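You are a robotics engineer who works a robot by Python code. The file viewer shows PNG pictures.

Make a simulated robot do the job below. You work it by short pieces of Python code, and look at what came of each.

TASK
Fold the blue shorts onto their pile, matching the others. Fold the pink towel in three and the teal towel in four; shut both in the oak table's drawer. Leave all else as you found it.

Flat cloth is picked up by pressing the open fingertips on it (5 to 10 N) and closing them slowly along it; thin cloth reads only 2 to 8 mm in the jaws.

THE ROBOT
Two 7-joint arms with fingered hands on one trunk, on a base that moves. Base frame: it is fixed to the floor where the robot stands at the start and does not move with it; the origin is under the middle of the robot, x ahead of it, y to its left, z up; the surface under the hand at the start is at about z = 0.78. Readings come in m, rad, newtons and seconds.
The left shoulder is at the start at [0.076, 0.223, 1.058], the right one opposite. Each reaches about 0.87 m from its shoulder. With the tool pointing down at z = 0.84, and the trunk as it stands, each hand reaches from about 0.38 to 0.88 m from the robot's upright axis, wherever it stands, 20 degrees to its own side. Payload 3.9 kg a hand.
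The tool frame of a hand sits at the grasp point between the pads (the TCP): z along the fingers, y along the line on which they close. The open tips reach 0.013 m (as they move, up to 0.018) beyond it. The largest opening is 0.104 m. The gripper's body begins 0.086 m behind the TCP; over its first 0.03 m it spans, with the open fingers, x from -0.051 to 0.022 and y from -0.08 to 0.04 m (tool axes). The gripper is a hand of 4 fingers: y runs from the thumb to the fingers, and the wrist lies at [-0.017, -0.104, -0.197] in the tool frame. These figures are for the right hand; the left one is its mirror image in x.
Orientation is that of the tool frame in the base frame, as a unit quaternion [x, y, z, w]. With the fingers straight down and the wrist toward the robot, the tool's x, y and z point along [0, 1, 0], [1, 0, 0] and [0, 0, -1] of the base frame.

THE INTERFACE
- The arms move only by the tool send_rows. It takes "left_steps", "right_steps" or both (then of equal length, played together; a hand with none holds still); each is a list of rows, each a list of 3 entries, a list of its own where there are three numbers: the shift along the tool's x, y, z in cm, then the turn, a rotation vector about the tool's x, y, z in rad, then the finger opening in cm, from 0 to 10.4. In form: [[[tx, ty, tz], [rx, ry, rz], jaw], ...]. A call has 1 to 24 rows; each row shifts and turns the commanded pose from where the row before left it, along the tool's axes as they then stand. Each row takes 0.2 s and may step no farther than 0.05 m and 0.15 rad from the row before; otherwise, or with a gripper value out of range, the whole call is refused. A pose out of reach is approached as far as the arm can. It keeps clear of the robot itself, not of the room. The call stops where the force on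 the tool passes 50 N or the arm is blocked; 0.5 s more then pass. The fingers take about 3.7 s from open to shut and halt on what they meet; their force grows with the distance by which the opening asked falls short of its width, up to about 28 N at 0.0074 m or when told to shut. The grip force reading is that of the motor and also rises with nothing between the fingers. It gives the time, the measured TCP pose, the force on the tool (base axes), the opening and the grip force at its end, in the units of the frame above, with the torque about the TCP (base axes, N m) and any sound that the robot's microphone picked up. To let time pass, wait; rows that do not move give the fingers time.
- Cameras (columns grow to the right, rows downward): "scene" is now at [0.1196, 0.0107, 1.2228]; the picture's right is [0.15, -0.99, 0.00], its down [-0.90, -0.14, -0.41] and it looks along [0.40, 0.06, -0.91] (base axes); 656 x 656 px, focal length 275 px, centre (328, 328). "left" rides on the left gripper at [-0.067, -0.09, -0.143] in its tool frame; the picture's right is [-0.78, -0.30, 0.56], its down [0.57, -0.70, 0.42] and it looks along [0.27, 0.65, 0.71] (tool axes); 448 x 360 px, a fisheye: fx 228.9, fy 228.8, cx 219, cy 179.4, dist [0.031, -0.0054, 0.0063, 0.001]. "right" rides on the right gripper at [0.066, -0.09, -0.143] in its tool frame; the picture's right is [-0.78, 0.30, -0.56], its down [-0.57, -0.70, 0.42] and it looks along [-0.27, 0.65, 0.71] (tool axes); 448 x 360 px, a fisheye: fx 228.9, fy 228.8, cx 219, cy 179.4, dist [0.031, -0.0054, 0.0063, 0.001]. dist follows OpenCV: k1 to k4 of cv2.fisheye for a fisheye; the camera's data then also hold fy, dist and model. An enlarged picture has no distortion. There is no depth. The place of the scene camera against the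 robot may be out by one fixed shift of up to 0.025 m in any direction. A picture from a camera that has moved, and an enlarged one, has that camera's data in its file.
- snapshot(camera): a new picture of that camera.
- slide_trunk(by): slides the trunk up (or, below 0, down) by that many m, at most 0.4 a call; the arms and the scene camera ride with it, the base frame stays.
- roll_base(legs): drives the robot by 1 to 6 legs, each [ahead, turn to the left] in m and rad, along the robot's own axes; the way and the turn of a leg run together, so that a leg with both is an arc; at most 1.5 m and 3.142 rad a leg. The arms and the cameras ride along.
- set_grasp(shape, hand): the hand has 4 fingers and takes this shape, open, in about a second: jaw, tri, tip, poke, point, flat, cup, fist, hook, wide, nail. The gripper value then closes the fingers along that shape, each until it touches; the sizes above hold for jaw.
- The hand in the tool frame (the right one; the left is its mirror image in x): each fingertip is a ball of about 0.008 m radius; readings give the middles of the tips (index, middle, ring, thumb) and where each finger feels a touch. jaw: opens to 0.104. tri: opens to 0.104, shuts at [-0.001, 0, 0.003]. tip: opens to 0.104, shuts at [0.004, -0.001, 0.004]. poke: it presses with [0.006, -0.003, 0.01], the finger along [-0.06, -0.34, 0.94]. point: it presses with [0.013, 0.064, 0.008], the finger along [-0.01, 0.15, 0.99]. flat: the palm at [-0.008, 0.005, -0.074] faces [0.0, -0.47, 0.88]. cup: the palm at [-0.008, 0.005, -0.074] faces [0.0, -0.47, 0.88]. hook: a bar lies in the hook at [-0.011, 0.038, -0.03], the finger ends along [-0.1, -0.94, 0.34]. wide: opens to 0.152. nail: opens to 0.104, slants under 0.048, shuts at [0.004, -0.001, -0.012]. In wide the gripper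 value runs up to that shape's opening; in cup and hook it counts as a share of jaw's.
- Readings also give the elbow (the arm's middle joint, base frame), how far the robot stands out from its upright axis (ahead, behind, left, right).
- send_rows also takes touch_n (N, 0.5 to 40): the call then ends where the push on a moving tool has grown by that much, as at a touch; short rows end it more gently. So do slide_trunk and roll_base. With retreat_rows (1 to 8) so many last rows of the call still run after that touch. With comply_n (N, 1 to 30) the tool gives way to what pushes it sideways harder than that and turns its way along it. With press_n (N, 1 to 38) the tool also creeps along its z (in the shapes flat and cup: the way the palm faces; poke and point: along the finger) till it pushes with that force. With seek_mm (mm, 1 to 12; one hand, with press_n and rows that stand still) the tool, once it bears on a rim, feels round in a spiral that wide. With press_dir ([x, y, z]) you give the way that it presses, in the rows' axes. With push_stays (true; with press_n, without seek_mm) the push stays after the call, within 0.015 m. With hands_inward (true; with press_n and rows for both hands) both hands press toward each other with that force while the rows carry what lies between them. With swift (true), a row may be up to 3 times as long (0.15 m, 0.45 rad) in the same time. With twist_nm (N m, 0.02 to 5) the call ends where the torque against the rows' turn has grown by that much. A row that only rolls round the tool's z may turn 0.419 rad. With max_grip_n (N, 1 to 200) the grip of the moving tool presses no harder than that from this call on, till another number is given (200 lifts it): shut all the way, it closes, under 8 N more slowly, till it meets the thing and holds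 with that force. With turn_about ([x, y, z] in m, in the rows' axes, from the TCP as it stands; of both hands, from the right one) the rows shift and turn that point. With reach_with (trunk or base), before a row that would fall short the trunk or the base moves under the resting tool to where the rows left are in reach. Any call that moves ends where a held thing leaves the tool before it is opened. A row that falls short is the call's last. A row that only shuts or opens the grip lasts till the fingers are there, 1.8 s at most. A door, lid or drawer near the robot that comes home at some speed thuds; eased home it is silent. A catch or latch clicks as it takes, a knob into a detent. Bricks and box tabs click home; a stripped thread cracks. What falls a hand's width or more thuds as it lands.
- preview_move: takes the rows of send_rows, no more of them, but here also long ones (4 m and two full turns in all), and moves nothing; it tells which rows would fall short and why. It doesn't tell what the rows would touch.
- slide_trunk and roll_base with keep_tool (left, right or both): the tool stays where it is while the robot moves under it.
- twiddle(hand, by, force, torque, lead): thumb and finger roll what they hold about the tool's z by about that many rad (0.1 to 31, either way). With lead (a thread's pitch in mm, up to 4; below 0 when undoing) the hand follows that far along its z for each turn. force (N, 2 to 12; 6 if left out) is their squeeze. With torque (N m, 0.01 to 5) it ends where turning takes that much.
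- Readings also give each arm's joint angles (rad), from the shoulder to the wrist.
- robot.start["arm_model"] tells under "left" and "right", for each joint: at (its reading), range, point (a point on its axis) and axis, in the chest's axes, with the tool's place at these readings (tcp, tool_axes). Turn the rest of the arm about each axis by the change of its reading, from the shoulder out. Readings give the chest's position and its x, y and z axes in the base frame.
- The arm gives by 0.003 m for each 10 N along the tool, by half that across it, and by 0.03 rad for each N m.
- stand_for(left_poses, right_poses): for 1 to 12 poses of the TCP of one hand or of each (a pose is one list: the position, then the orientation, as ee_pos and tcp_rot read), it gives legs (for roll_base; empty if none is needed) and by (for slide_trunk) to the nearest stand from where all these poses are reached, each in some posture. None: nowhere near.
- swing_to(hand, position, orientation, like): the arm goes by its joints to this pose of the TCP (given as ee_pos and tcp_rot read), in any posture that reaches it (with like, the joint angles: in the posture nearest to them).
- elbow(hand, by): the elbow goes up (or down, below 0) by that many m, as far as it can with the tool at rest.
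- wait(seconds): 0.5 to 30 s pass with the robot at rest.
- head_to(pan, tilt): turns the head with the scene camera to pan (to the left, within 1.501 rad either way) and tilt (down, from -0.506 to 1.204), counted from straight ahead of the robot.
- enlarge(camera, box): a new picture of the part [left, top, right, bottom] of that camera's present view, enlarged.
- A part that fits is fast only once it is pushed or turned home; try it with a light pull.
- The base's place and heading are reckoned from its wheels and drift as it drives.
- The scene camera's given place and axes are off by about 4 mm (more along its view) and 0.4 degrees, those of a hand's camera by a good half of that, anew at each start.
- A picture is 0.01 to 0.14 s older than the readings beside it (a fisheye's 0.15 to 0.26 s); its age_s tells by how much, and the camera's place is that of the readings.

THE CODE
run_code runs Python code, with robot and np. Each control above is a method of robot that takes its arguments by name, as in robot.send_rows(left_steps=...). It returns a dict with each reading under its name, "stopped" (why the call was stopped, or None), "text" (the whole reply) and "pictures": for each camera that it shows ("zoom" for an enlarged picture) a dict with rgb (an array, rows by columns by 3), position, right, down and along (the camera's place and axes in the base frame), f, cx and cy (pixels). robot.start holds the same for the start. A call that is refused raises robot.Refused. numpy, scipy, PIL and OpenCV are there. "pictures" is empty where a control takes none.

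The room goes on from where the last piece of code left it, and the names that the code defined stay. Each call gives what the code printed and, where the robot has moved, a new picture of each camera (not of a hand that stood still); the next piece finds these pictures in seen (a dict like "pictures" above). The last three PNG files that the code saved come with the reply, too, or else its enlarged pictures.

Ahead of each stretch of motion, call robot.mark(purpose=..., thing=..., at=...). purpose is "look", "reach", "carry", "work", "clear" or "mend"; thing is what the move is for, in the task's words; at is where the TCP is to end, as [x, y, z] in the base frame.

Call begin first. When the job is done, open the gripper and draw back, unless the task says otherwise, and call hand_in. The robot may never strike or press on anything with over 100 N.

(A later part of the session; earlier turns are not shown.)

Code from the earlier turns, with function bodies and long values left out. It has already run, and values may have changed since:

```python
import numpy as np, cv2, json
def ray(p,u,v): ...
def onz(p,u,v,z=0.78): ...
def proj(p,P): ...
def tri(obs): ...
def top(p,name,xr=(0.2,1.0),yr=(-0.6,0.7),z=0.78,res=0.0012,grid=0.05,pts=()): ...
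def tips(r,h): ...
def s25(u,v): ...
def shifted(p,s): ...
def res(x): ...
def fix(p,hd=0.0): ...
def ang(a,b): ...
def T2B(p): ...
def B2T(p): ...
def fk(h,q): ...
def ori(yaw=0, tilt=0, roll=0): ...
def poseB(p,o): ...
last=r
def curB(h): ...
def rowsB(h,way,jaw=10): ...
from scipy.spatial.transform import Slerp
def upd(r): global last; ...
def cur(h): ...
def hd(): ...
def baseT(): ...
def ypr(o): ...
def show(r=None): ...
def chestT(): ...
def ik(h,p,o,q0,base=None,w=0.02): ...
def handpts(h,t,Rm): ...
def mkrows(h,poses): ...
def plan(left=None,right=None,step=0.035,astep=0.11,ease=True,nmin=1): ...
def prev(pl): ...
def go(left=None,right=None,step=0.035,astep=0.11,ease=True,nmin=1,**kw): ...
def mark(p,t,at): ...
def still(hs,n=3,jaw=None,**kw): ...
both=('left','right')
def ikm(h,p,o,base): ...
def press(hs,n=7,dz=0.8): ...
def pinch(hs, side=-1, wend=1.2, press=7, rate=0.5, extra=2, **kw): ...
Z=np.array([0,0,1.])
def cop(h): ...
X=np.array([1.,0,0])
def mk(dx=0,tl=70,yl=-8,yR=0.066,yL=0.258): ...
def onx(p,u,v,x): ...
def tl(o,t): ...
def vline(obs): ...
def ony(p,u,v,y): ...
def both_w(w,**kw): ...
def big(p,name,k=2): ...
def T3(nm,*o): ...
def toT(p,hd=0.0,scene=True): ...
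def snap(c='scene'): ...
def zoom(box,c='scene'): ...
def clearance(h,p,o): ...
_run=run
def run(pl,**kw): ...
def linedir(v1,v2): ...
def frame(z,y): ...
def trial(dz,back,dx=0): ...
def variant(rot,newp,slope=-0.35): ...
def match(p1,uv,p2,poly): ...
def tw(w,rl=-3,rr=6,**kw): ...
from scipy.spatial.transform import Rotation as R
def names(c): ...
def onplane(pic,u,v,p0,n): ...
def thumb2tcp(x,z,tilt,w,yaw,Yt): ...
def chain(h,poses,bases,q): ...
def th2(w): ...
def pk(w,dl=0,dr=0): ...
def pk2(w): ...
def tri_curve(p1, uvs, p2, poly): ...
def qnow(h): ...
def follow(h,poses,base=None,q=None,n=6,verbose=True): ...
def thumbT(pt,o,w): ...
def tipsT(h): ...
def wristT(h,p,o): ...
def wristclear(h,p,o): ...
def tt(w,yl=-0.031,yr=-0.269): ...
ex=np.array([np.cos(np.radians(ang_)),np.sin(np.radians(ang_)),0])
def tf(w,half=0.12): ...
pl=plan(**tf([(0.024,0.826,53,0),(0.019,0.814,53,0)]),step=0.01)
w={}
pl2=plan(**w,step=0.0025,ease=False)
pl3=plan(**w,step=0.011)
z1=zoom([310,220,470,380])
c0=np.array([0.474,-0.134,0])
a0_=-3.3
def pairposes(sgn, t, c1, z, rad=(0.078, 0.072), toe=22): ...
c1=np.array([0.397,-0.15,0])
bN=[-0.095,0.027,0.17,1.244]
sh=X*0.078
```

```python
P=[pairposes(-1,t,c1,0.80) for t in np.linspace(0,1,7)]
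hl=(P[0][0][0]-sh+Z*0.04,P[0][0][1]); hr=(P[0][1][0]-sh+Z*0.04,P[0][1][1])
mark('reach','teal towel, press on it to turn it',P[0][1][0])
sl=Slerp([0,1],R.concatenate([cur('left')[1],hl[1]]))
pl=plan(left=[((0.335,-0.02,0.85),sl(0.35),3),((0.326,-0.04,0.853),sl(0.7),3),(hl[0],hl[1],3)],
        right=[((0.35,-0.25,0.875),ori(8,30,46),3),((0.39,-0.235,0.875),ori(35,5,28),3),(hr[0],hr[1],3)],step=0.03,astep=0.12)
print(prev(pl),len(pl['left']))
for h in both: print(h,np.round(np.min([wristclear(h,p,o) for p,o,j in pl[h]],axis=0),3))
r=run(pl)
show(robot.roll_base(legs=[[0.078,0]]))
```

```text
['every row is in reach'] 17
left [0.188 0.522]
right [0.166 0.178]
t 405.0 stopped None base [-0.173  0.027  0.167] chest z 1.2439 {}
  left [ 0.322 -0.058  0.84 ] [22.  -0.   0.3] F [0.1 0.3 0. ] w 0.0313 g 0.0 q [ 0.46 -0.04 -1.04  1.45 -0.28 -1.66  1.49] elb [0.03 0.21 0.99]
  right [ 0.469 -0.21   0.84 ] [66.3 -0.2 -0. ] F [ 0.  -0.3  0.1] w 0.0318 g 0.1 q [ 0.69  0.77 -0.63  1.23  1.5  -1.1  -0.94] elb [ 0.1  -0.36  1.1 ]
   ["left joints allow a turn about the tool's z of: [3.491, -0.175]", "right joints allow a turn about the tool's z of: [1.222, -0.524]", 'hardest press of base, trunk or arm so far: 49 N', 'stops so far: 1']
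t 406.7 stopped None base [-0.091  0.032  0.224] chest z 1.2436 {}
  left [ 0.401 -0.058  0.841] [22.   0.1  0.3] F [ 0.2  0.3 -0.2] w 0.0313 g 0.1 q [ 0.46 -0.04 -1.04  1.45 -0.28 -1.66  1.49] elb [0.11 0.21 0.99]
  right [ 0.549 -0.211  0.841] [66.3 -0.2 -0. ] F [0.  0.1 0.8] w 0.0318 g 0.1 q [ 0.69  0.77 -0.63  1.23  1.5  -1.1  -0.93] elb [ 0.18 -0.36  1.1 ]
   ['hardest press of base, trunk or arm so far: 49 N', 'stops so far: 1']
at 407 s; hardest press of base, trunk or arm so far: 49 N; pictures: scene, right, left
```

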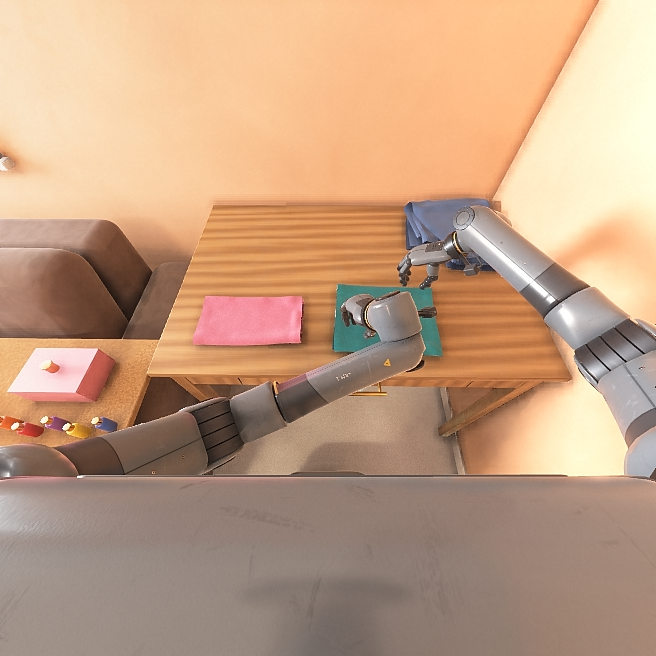

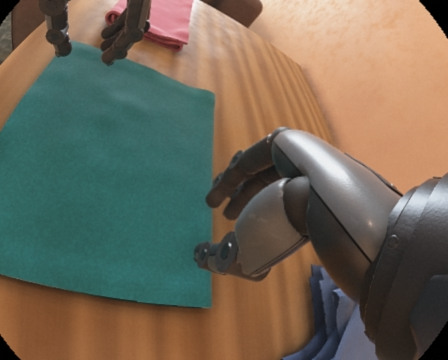

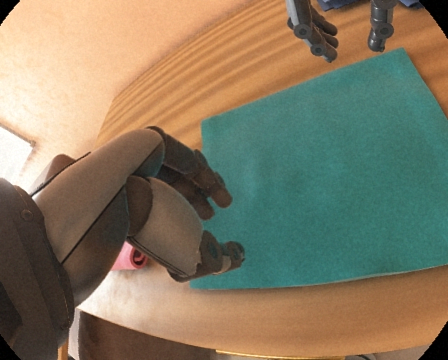

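```python
r=go(left=[((0.40,-0.058,0.811),ori(22,0,0),3)],right=[((0.536,-0.212,0.811),ori(66,0,0),3)],step=0.012,quiet=True)
r=press(both,4); show()
for h in both: print(np.round(tipsT(h),3))
print([l for l in last['text'].split('\n') if 'touch' in l or 'feel' in l])
```

```text
t 409.3 stopped None base [-0.091  0.032  0.224] chest z 1.2437 {}
  left [ 0.4   -0.058  0.8  ] [22.   0.  -0.3] F [0.4 0.7 4.8] w 0.0301 g 0.0 q [ 0.47 -0.   -1.11  1.37 -0.23 -1.57  1.59] elb [0.12 0.21 0.99]
  right [ 0.536 -0.211  0.801] [66.1  0.  -0.1] F [-0.1 -0.6  4.6] w 0.028 g 0.1 q [ 0.64  0.73 -0.64  1.18  1.49 -1.04 -0.99] elb [ 0.17 -0.35  1.09]
   ["left joints allow a turn about the tool's z of: [3.142, -0.175]", "right joints allow a turn about the tool's z of: [1.047, -0.524]", 'hardest press of base, trunk or arm so far: 49 N', 'stops so far: 1']
t 409.3 stopped None base [-0.091  0.032  0.224] chest z 1.2437 {}
  left [ 0.4   -0.058  0.8  ] [22.   0.  -0.3] F [0.4 0.7 4.8] w 0.0301 g 0.0 q [ 0.47 -0.   -1.11  1.37 -0.23 -1.57  1.59] elb [0.12 0.21 0.99]
  right [ 0.536 -0.211  0.801] [66.1  0.  -0.1] F [-0.1 -0.6  4.6] w 0.028 g 0.1 q [ 0.64  0.73 -0.64  1.18  1.49 -1.04 -0.99] elb [ 0.17 -0.35  1.09]
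   ["left joints allow a turn about the tool's z of: [3.142, -0.175]", "right joints allow a turn about the tool's z of: [1.047, -0.524]", 'hardest press of base, trunk or arm so far: 49 N', 'stops so far: 1']
[[ 0.425 -0.058  0.796]
 [ 0.417 -0.04   0.796]
 [ 0.41  -0.021  0.8  ]
 [ 0.378 -0.067  0.797]]
[[ 0.537 -0.187  0.798]
 [ 0.555 -0.195  0.798]
 [ 0.574 -0.202  0.801]
 [ 0.527 -0.233  0.798]]
[]
at 409 s; hardest press of base, trunk or arm so far: 49 N; pictures: scene, right, left
```

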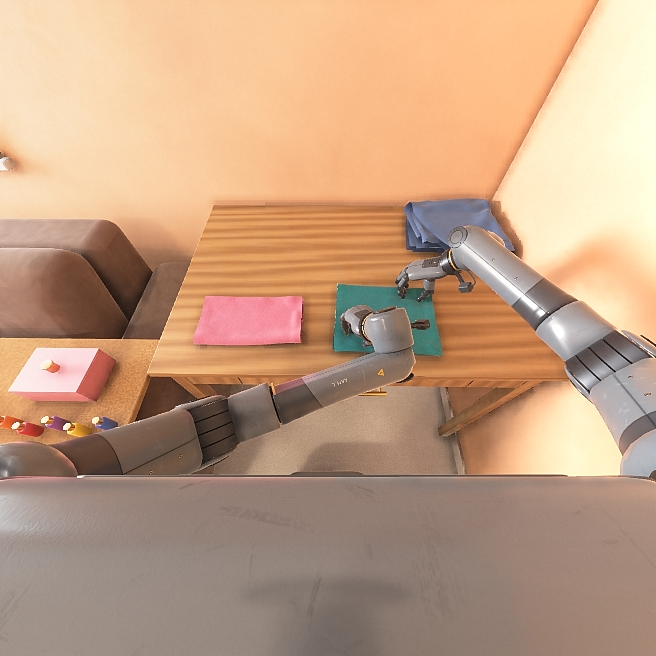

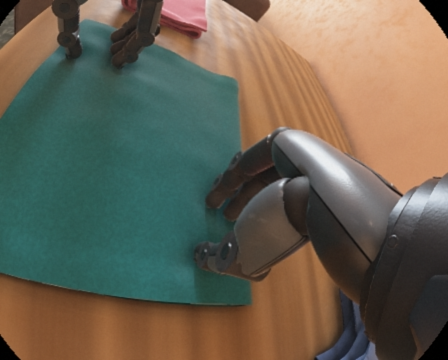

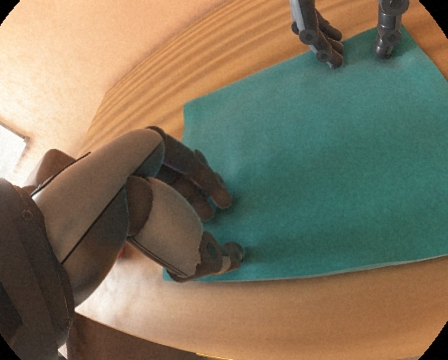

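```python
H0={h:cur(h) for h in both}
def rigid(t,h):
    Rz=R.from_euler('z',-86.7*t,degrees=True); p,o=H0[h]
    q_=c0+(c1-c0)*t+Rz.apply(p-c0); q_[2]=cur(h)[0][2]
    return (q_,Rz*o,3)
mark('work','turn teal towel so its side overhangs',rigid(1,'right')[0])
pl=plan(**{h:[rigid(t,h) for t in np.linspace(0,0.5,4)[1:]] for h in both},step=0.012,astep=0.07)
print(prev(pl),len(pl['left']))
r=run(pl,press_n=4)
```

```text
['every row is in reach'] 12
t 412.2 stopped None base [-0.091  0.032  0.224] chest z 1.2438 {}
  left [ 0.434 -0.036  0.801] [-21.1  -0.    0. ] F [-0.8 -0.4  4.5] w 0.0226 g 1.6 q [ 0.54  0.32 -1.11  1.58  0.1  -1.09  0.94] elb [0.15 0.3  1.01]
  right [ 0.429 -0.241  0.801] [22.6  0.6 -0.1] F [1.2 0.4 5.3] w 0.0282 g 0.0 q [ 0.02  0.89 -0.49  1.89  0.63 -0.8   0.24] elb [ 0.01 -0.41  1.05]
   ["left joints allow a turn about the tool's z of: [2.094, -1.047]", "right joints allow a turn about the tool's z of: [1.571, -3.316]", 'hardest press of base, trunk or arm so far: 49 N', 'stops so far: 1']
at 412 s; hardest press of base, trunk or arm so far: 49 N; pictures: scene, right, left
```

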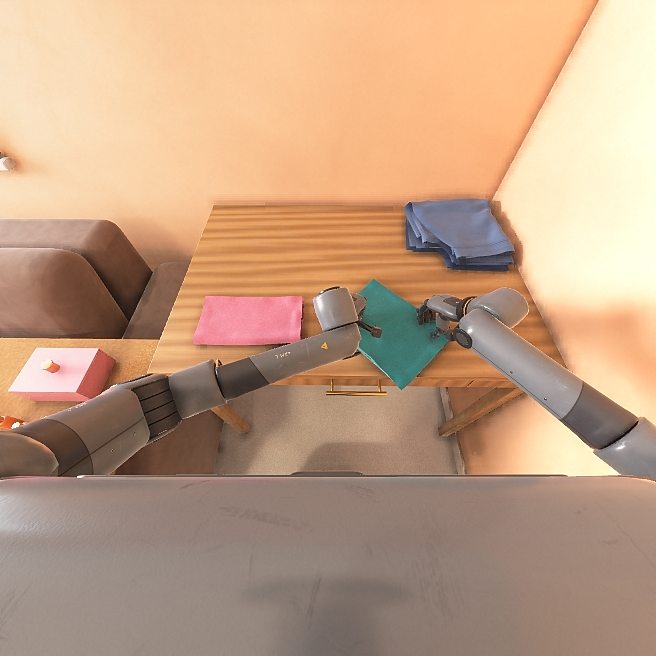

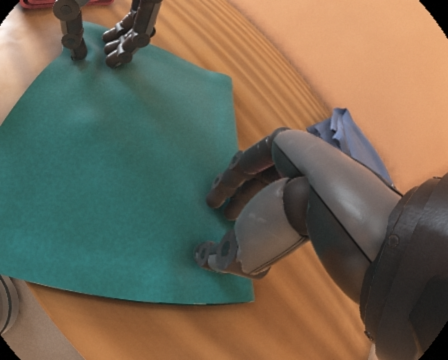

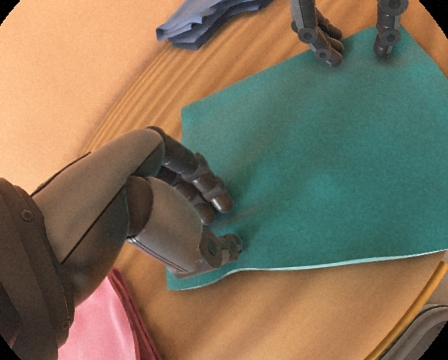

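```python
pl=plan(**{h:[rigid(t,h) for t in np.linspace(0.5,1,4)[1:]] for h in both},step=0.012,astep=0.07)
print(prev(pl),len(pl['left']))
r=run(pl,press_n=3.5)
z1=zoom([320,265,480,425]); big(z1,'s.png',1.2)
top(z1,'t.png',xr=(0.2,0.6),yr=(-0.35,0.07),z=0.79,res=0.0005)
```

```text
['every row is in reach'] 12
t 415.1 stopped None base [-0.091  0.032  0.224] chest z 1.2437 {}
  left [ 0.469 -0.071  0.802] [-64.9  -0.3  -0.2] F [0.  1.3 3. ] w 0.023 g 0.4 q [ 0.87  0.35 -1.21  1.35  0.96 -0.75 -0.02] elb [0.22 0.29 1.08]
  right [ 0.324 -0.217  0.8  ] [-20.4  -0.3  -0.3] F [ 1.4 -0.2  3.7] w 0.0305 g 0.1 q [-0.35  0.49 -0.47  2.13 -0.26 -1.2   0.98] elb [-0.1  -0.31  0.99]
   ["left joints allow a turn about the tool's z of: [0.873, -1.571]", "right joints allow a turn about the tool's z of: [1.396, -4.712]", 'hardest press of base, trunk or arm so far: 49 N', 'stops so far: 1']
at 415 s; hardest press of base, trunk or arm so far: 49 N; pictures: scene, right, left, s.png, t.png
```

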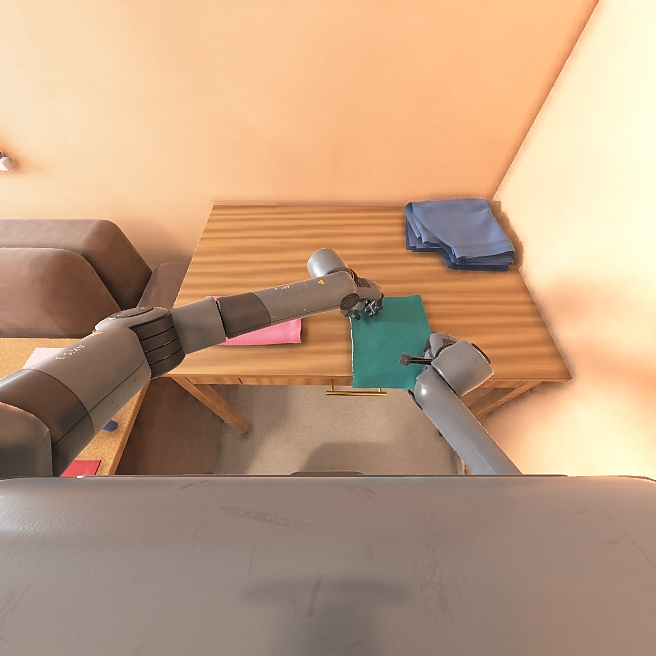

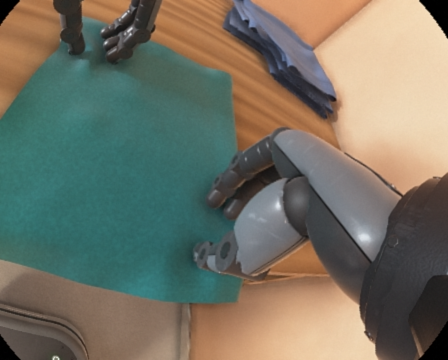

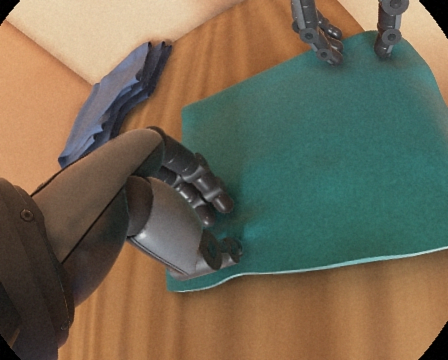

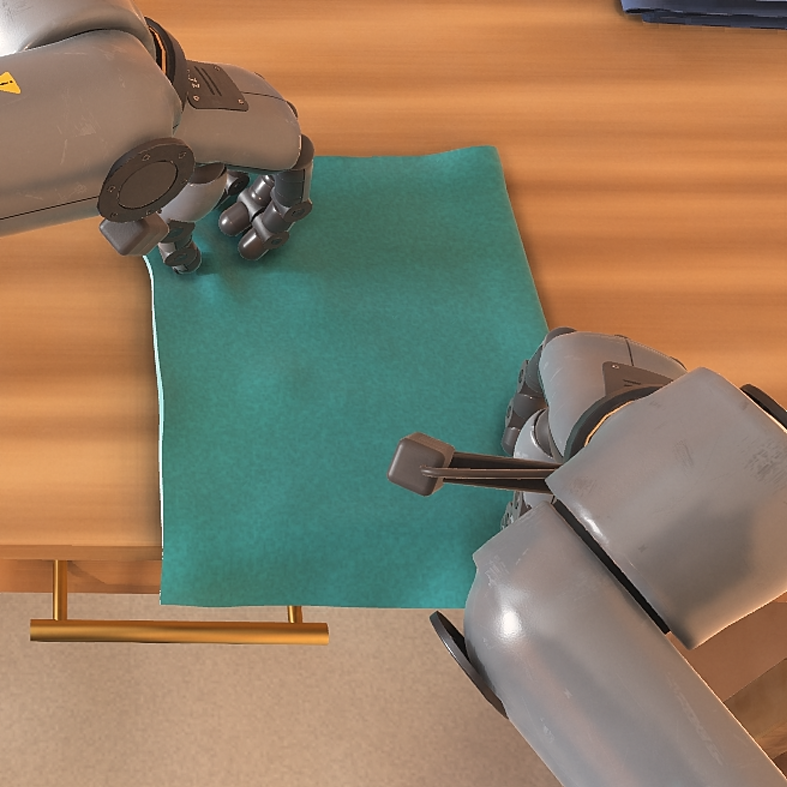

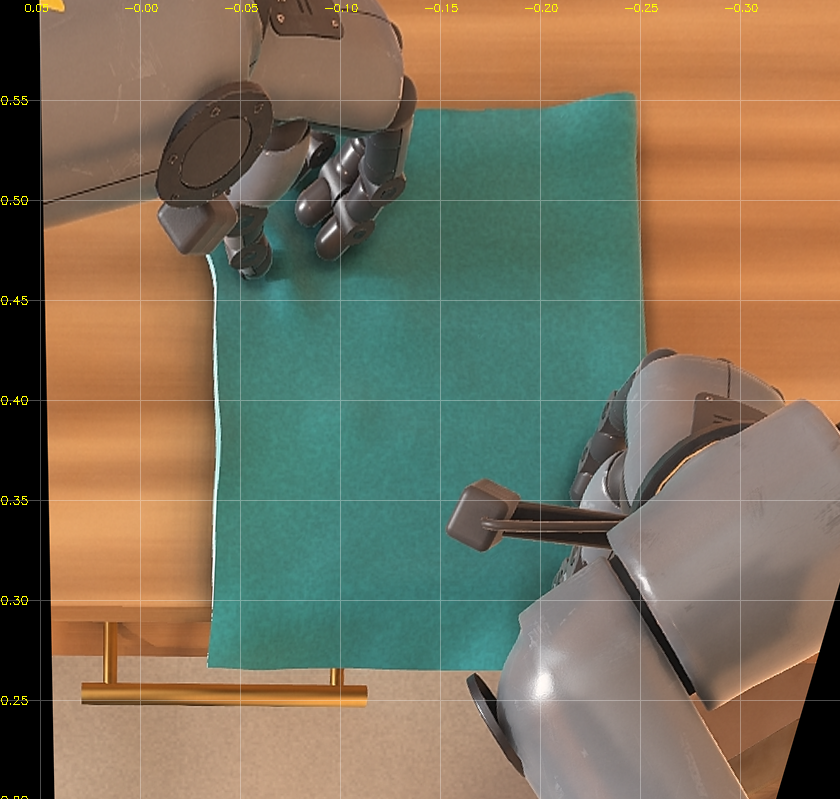

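```python
pl=plan(**{h:[(cur(h)[0]-X*0.008,cur(h)[1],3)] for h in both},step=0.004,ease=False)
r=run(pl,press_n=3.5,quiet=True)
YL_,YR_=-0.054,-0.238
def oo(h,t): return ori(0,t,-12 if h=='left' else 12)
def th3(w): return {h:[(thumbT((x,YL_ if h=='left' else YR_,z),oo(h,t),j),oo(h,t),j) for x,z,t,j in w] for h in both}
end=th3([(0.232,0.764,68,4)])
pL_,oL_=cur('left'); pR_,oR_2=cur('right')
Lw=[(pL_+Z*0.03,oL_,3.2),((0.38,-0.058,0.86),ori(-35,18,-4),3.6),((0.27,-0.05,0.84),ori(-8,48,-10),4),end['left'][0]]
Rw=[(pR_+Z*0.03,oR_2,3.2),((0.29,-0.228,0.85),ori(-12,20,4),3.6),((0.245,-0.236,0.83),ori(-4,48,9),4),end['right'][0]]
pl=plan(left=Lw,right=Rw,step=0.028,astep=0.11)
print(prev(pl),len(pl['left']))
for h in both: print(h,np.round(np.min([wristclear(h,p,o) for p,o,j in pl[h]],axis=0),3))
ql=follow('left',[w[:2] for w in Lw]); qr=follow('right',[w[:2] for w in Rw])
for h,q in [('left',ql),('right',qr)]:
    y_=YL_ if h=='left' else YR_
    follow(h,(end[h][0][:2],((0.275,y_,0.785),oo(h,68)),((0.33,y_,0.88),oo(h,35)),((0.45,y_,0.88),oo(h,-5)),((0.51,y_,0.815),oo(h,-30)),((0.535,y_,0.83),oo(h,-15))),q=q)
```

```text
['every row is in reach'] 17
left [0.223 0.607]
right [0.248 0.307]
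   l [ 0.462 -0.072  0.832] [-65.  -0.  -0.] err 0.000 0.00 worst 0.000 [ 0.88  0.4  -1.18  1.46  0.94 -0.82  0.04] elb [0.22 0.3  1.08]
   l [ 0.38  -0.058  0.86 ] [-35.  18.  -4.] err 0.000 0.00 worst 0.000 [ 0.23  0.39 -1.02  1.9  -0.11 -0.82  0.71] elb [0.06 0.34 0.98]
   l [ 0.27 -0.05  0.84] [ -8.  48. -10.] err 0.000 0.00 worst 0.000 [-0.21  0.37 -1.11  1.67 -1.78 -0.83  2.05] elb [-0.08  0.33  0.97]
   l [ 0.241 -0.054  0.791] [  0.  68. -12.] err 0.000 0.00 worst 0.000 [-0.1   0.19 -1.22  1.12 -2.15 -1.34  2.45] elb [-0.04  0.28  0.96]
   r [ 0.315 -0.217  0.831] [-20.  -0.  -0.] err 0.000 0.00 worst 0.000 [-0.37  0.5  -0.45  2.23 -0.24 -1.28  0.95] elb [-0.11 -0.32  1.  ]
   r [ 0.29  -0.228  0.85 ] [-12.  20.   4.] err 0.000 0.00 worst 0.000 [-0.74  0.52 -0.37  2.26 -0.64 -0.63  1.11] elb [-0.21 -0.31  1.05]
   r [ 0.245 -0.236  0.83 ] [-4. 48.  9.] err 0.000 0.00 worst 0.000 [-0.95 -0.13 -0.03  1.91 -0.73  0.59  0.73] elb [-0.24 -0.13  1.05]
   r [ 0.241 -0.238  0.791] [-0. 68. 12.] err 0.000 0.00 worst 0.000 [-0.69 -0.09  0.1   1.44 -0.5   1.15  0.5 ] elb [-0.18 -0.16  1.  ]
   l [ 0.275 -0.054  0.785] [  0.  68. -12.] err 0.000 0.00 worst 0.000 [-0.03  0.16 -1.18  1.06 -2.13 -1.31  2.49] elb [-0.02  0.27  0.95]
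   l [ 0.33  -0.054  0.88 ] [  0.  35. -12.] err 0.000 0.00 worst 0.000 [-0.25  0.13 -1.    1.78 -1.31 -0.78  1.49] elb [-0.09  0.26  0.96]
   l [ 0.45  -0.054  0.88 ] [  0.  -5. -12.] err 0.000 0.00 worst 0.000 [ 0.28 -0.22 -0.59  1.56 -0.24 -1.35  0.76] elb [0.07 0.17 0.98]
   l [ 0.51  -0.054  0.815] [  0. -30. -12.] err 0.000 0.00 worst 0.000 [ 0.88 -0.25 -0.29  0.71  0.22 -1.33  0.71] elb [0.2  0.14 1.08]
   l [ 0.535 -0.054  0.83 ] [  0. -15. -12.] err 0.000 0.00 worst 0.000 [ 0.71 -0.23 -0.38  0.95  0.03 -1.21  0.75] elb [0.17 0.15 1.04]
   r [ 0.275 -0.238  0.785] [-0. 68. 12.] err 0.000 0.00 worst 0.000 [-0.59 -0.08  0.1   1.39 -0.5   1.11  0.49] elb [-0.16 -0.16  0.99]
   r [ 0.33  -0.238  0.88 ] [-0. 35. 12.] err 0.000 0.00 worst 0.000 [-0.72  0.54 -0.17  2.11 -0.66 -0.03  1.21] elb [-0.2  -0.32  1.05]
   r [ 0.45  -0.238  0.88 ] [-0. -5. 12.] err 0.000 0.00 worst 0.000 [ 0.28  1.23 -0.69  2.01  0.79 -0.83  0.96] elb [ 0.06 -0.45  1.14]
   r [ 0.51  -0.238  0.815] [ -0. -30.  12.] err 0.000 0.00 worst 0.000 [ 0.73  0.83 -0.86  1.27  1.22 -1.19  0.56] elb [ 0.18 -0.37  1.11]
   r [ 0.535 -0.238  0.83 ] [ -0. -15.  12.] err 0.000 0.00 worst 0.000 [ 0.62  0.91 -0.82  1.45  1.04 -0.97  0.65] elb [ 0.15 -0.39  1.11]
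at 416 s; hardest press of base, trunk or arm so far: 49 N; pictures: scene, right, left
```

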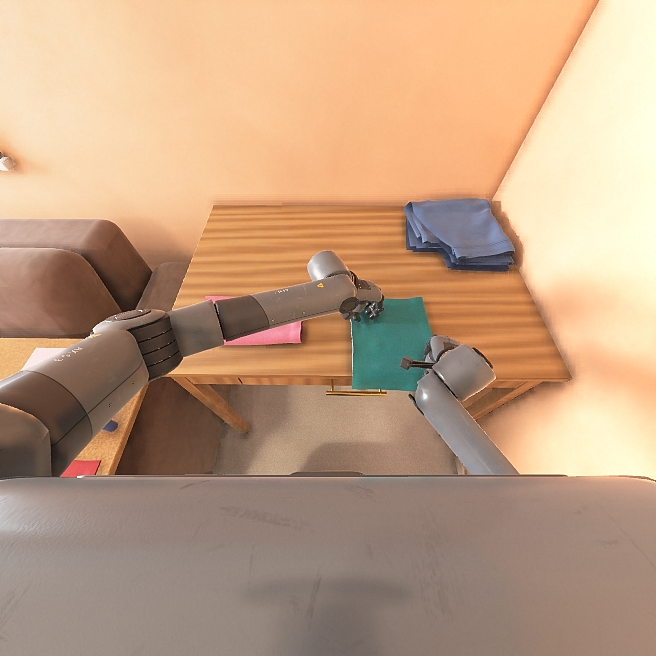

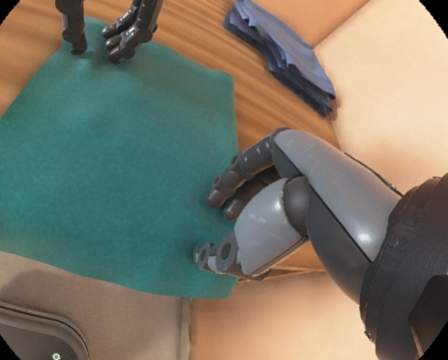

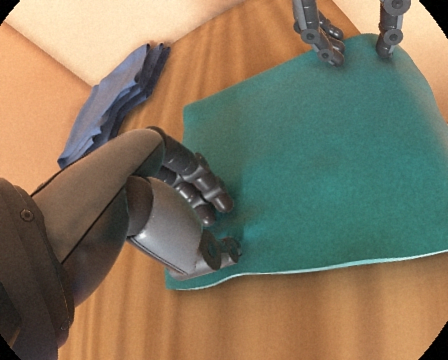

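```python
mark('reach','teal towel overhanging corners',[0.28,YR_,0.785])
r=run(pl)
pl_=snap('left'); pr=snap('right')
big(pl_,'a.png',2); big(pr,'b.png',2)
z1=zoom([320,275,470,425]); top(z1,'t.png',xr=(0.2,0.6),yr=(-0.35,0.07),z=0.79,res=0.0005)
```

```text
t 421.1 stopped None base [-0.091  0.032  0.224] chest z 1.2442 {}
  left [ 0.239 -0.052  0.79 ] [  0.5  68.  -12.4] F [ 0.5 -0.9 -0.6] w 0.0409 g 0.0 q [-0.16  0.17 -1.12  1.13 -2.26 -1.29  2.49] elb [-0.06  0.28  0.96]
  right [ 0.24  -0.238  0.789] [ 0.3 67.7 11.5] F [-0.   0.6  0.1] w 0.0395 g 0.0 q [-0.72  0.25 -0.24  1.54  0.01  1.04  0.18] elb [-0.21 -0.24  1.02]
   ["left joints allow a turn about the tool's z of: [2.269, -0.698]", "right joints allow a turn about the tool's z of: [0.873, -2.618]", 'hardest press of base, trunk or arm so far: 49 N', 'stops so far: 1']
at 421 s; hardest press of base, trunk or arm so far: 49 N; pictures: scene, right, left, a.png, b.png, t.png
```

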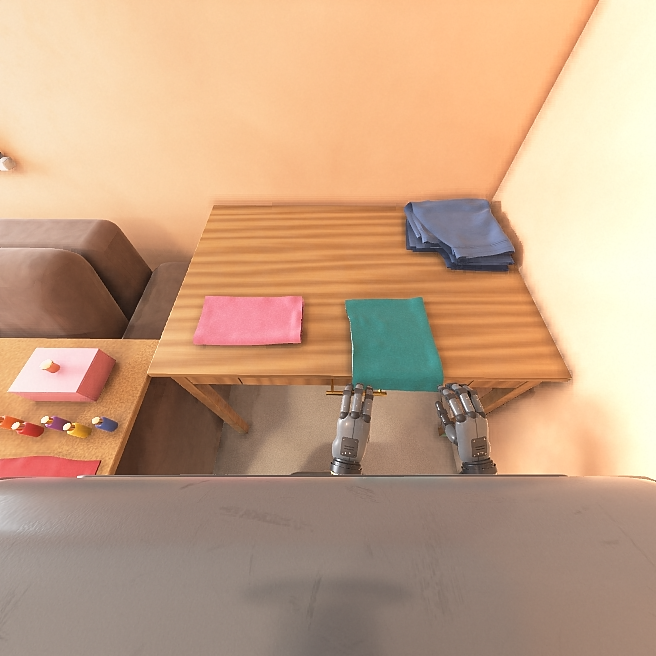

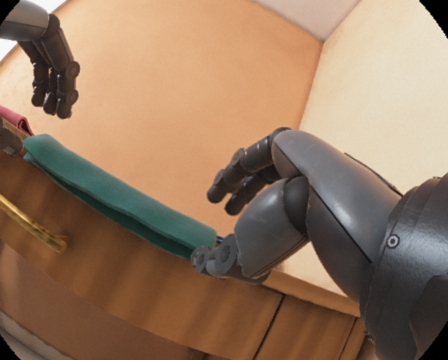

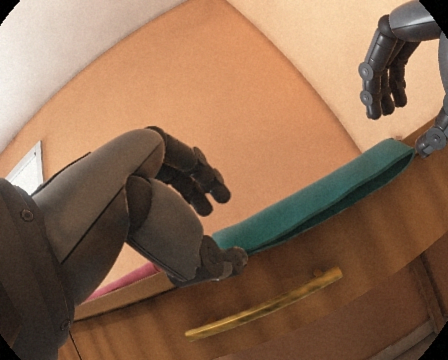

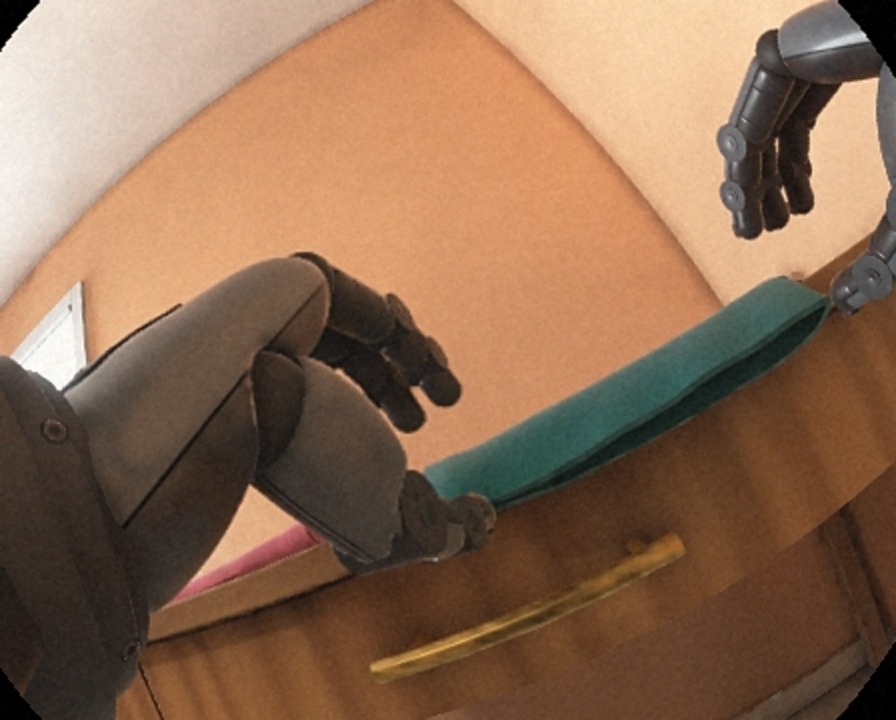

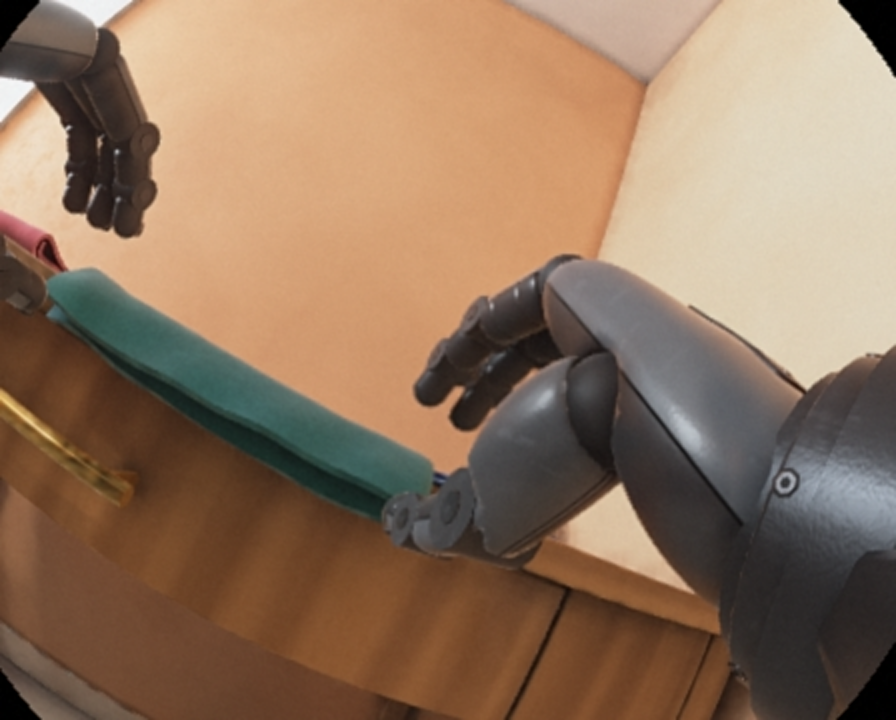

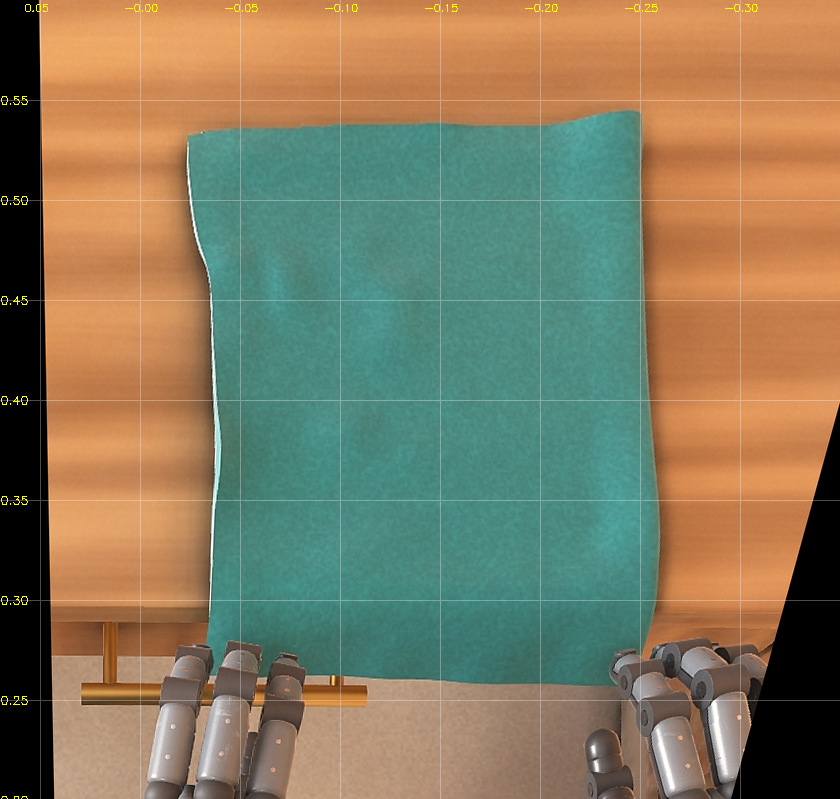

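```python
for nm,pic,u,v in [('R top',pl_,826,297),('R low',pl_,810,340),('R low2',pl_,750,385),('L top',pr,48,283),('L low',pr,48,316),('L low2',pr,100,352),('Lown',pl_,497,511),('Rown',pr,383,521)]:
    print(nm,np.round(onx(pic,u/2,v/2,0.263),3),np.round(onx(pic,u/2,v/2,0.273),3))
za=zoom([350,110,448,208],'left'); big(za,'a.png',1.5)
zb=zoom([0,100,98,198],'right'); big(zb,'b.png',1.5)
for h in both: print(np.round(tipsT(h),3))
```

```text
R top [ 0.263 -0.25   0.765] [ 0.273 -0.258  0.765]
R low [ 0.263 -0.227  0.753] [ 0.273 -0.234  0.752]
R low2 [ 0.263 -0.186  0.751] [ 0.273 -0.191  0.751]
L top [ 0.263 -0.037  0.769] [ 0.273 -0.029  0.769]
L low [ 0.263 -0.049  0.756] [ 0.273 -0.041  0.755]
L low2 [ 0.263 -0.086  0.756] [ 0.273 -0.08   0.756]
Lown [ 0.263 -0.059  0.757] [ 0.273 -0.057  0.757]
Rown [ 0.263 -0.236  0.754] [ 0.273 -0.238  0.754]
[[ 0.252 -0.062  0.816]
 [ 0.255 -0.042  0.813]
 [ 0.256 -0.021  0.814]
 [ 0.23  -0.053  0.763]]
[[ 0.253 -0.228  0.815]
 [ 0.256 -0.247  0.814]
 [ 0.257 -0.269  0.813]
 [ 0.231 -0.237  0.763]]
at 421 s; hardest press of base, trunk or arm so far: 49 N; pictures: a.png, b.png
```

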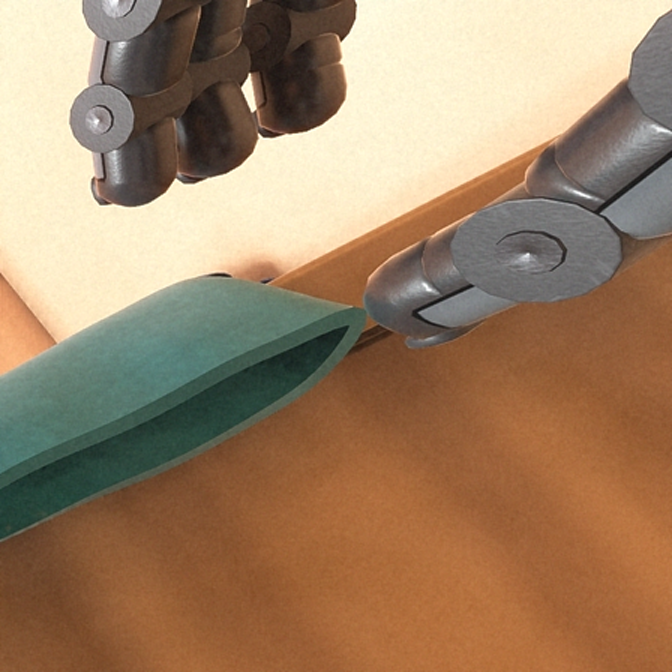

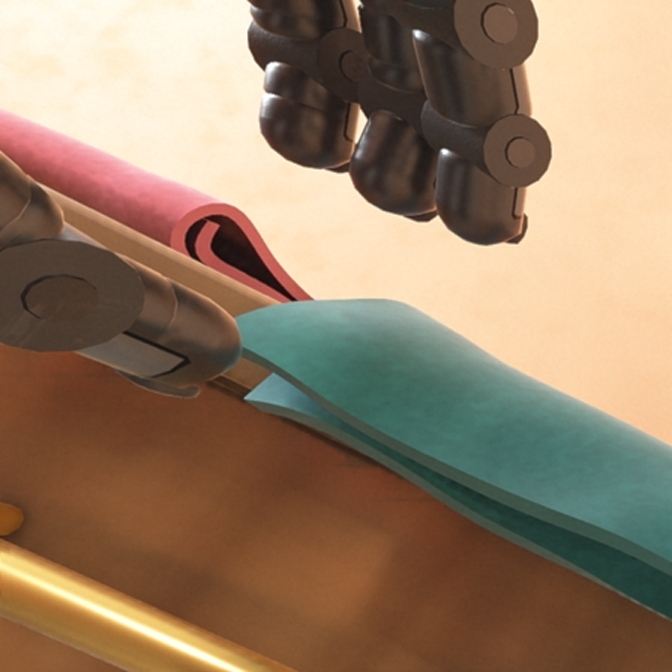

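```python
YL_,YR_=-0.057,-0.237
pl=plan(**th3([(0.240,0.746,75,5.2),(0.258,0.741,80,5.8),(0.279,0.742,81,5.8),(0.278,0.756,81,5.0),(0.277,0.766,79,4.0)]),step=0.008,astep=0.05)
print(prev(pl),len(pl['left']))
r=_run(pl)
za=zoom([340,100,448,208],'left'); big(za,'a.png',1.5)
zb=zoom([0,90,108,198],'right'); big(zb,'b.png',1.5)
```

```text
['every row is in reach'] 11
t 423.7 stopped None base [-0.091  0.032  0.224] chest z 1.2442 {}
  left [ 0.28  -0.057  0.793] [  0.7  78.7 -12.8] F [ 0.6 -1.  -0.5] w 0.0388 g 0.0 q [ 0.    0.06 -1.1   0.86 -2.33 -1.46  2.6 ] elb [-0.01  0.24  0.95]
  right [ 0.281 -0.238  0.794] [-1.7 79.1 13.6] F [-0.1  0.4 -0.1] w 0.0358 g 0.1 q [-0.52  0.22 -0.24  1.32  0.05  1.26  0.14] elb [-0.15 -0.24  0.99]
   ["left joints allow a turn about the tool's z of: [2.443, -0.349]", "right joints allow a turn about the tool's z of: [1.222, -2.618]", 'hardest press of base, trunk or arm so far: 49 N', 'stops so far: 1']
at 424 s; hardest press of base, trunk or arm so far: 49 N; pictures: scene, right, left, a.png, b.png
```

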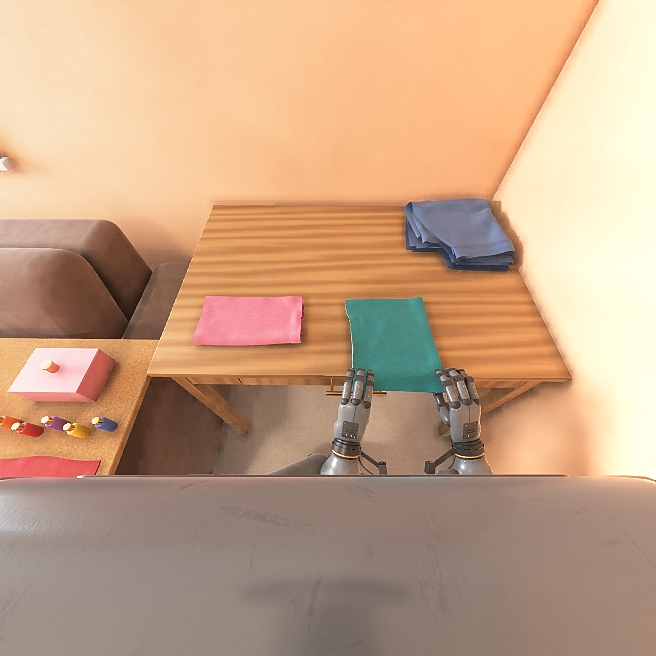

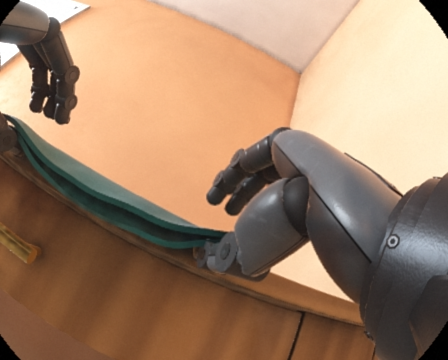

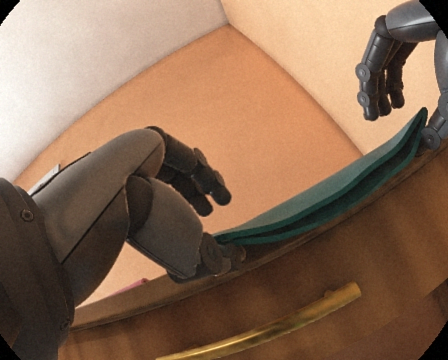

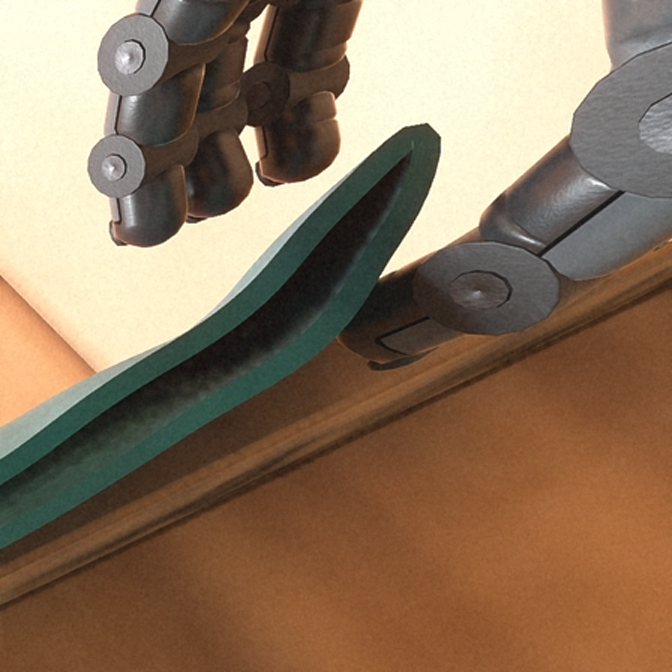

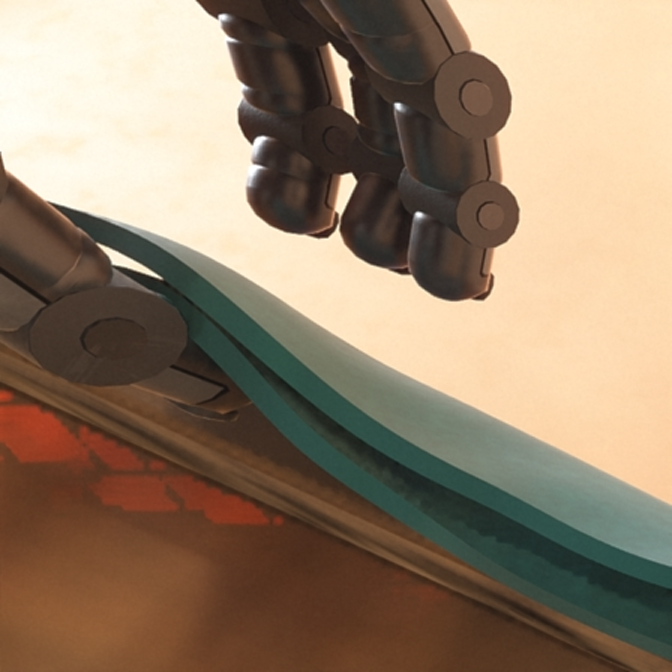

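```python
pl=plan(**th3([(0.278,0.772,77,2.0),(0.279,0.777,75,0.0)]),step=0.003,astep=0.05,ease=False)
print(prev(pl),len(pl['left']))
r=_run(pl,quiet=True)
r=still(both,3,0); show()
za=zoom([170,170,300,300],'left'); big(za,'a.png',1.5)
zb=zoom([140,170,270,300],'right'); big(zb,'b.png',1.5)
z1=zoom([320,275,470,425]); top(z1,'t.png',xr=(0.2,0.6),yr=(-0.35,0.07),z=0.79,res=0.0005)
```

```text
['every row is in reach'] 5
t 426.6 stopped None base [-0.091  0.032  0.224] chest z 1.2442 {}
  left [ 0.278 -0.057  0.787] [ -0.5  75.5 -11.5] F [-0.1 -0.7  4.7] w 0.0 g 28.0 q [-0.02  0.08 -1.1   0.9  -2.3  -1.4   2.58] elb [-0.02  0.25  0.95]
  right [ 0.279 -0.238  0.786] [ 0.9 75.3 11.4] F [0.6 0.  4.7] w 0.0 g 27.1 q [-0.55  0.23 -0.24  1.35  0.04  1.18  0.15] elb [-0.16 -0.24  0.99]
   ["left joints allow a turn about the tool's z of: [2.269, -0.524]", "right joints allow a turn about the tool's z of: [1.047, -2.618]", 'hardest press of base, trunk or arm so far: 49 N', 'stops so far: 1']
at 427 s; hardest press of base, trunk or arm so far: 49 N; pictures: scene, right, left, a.png, b.png, t.png
```

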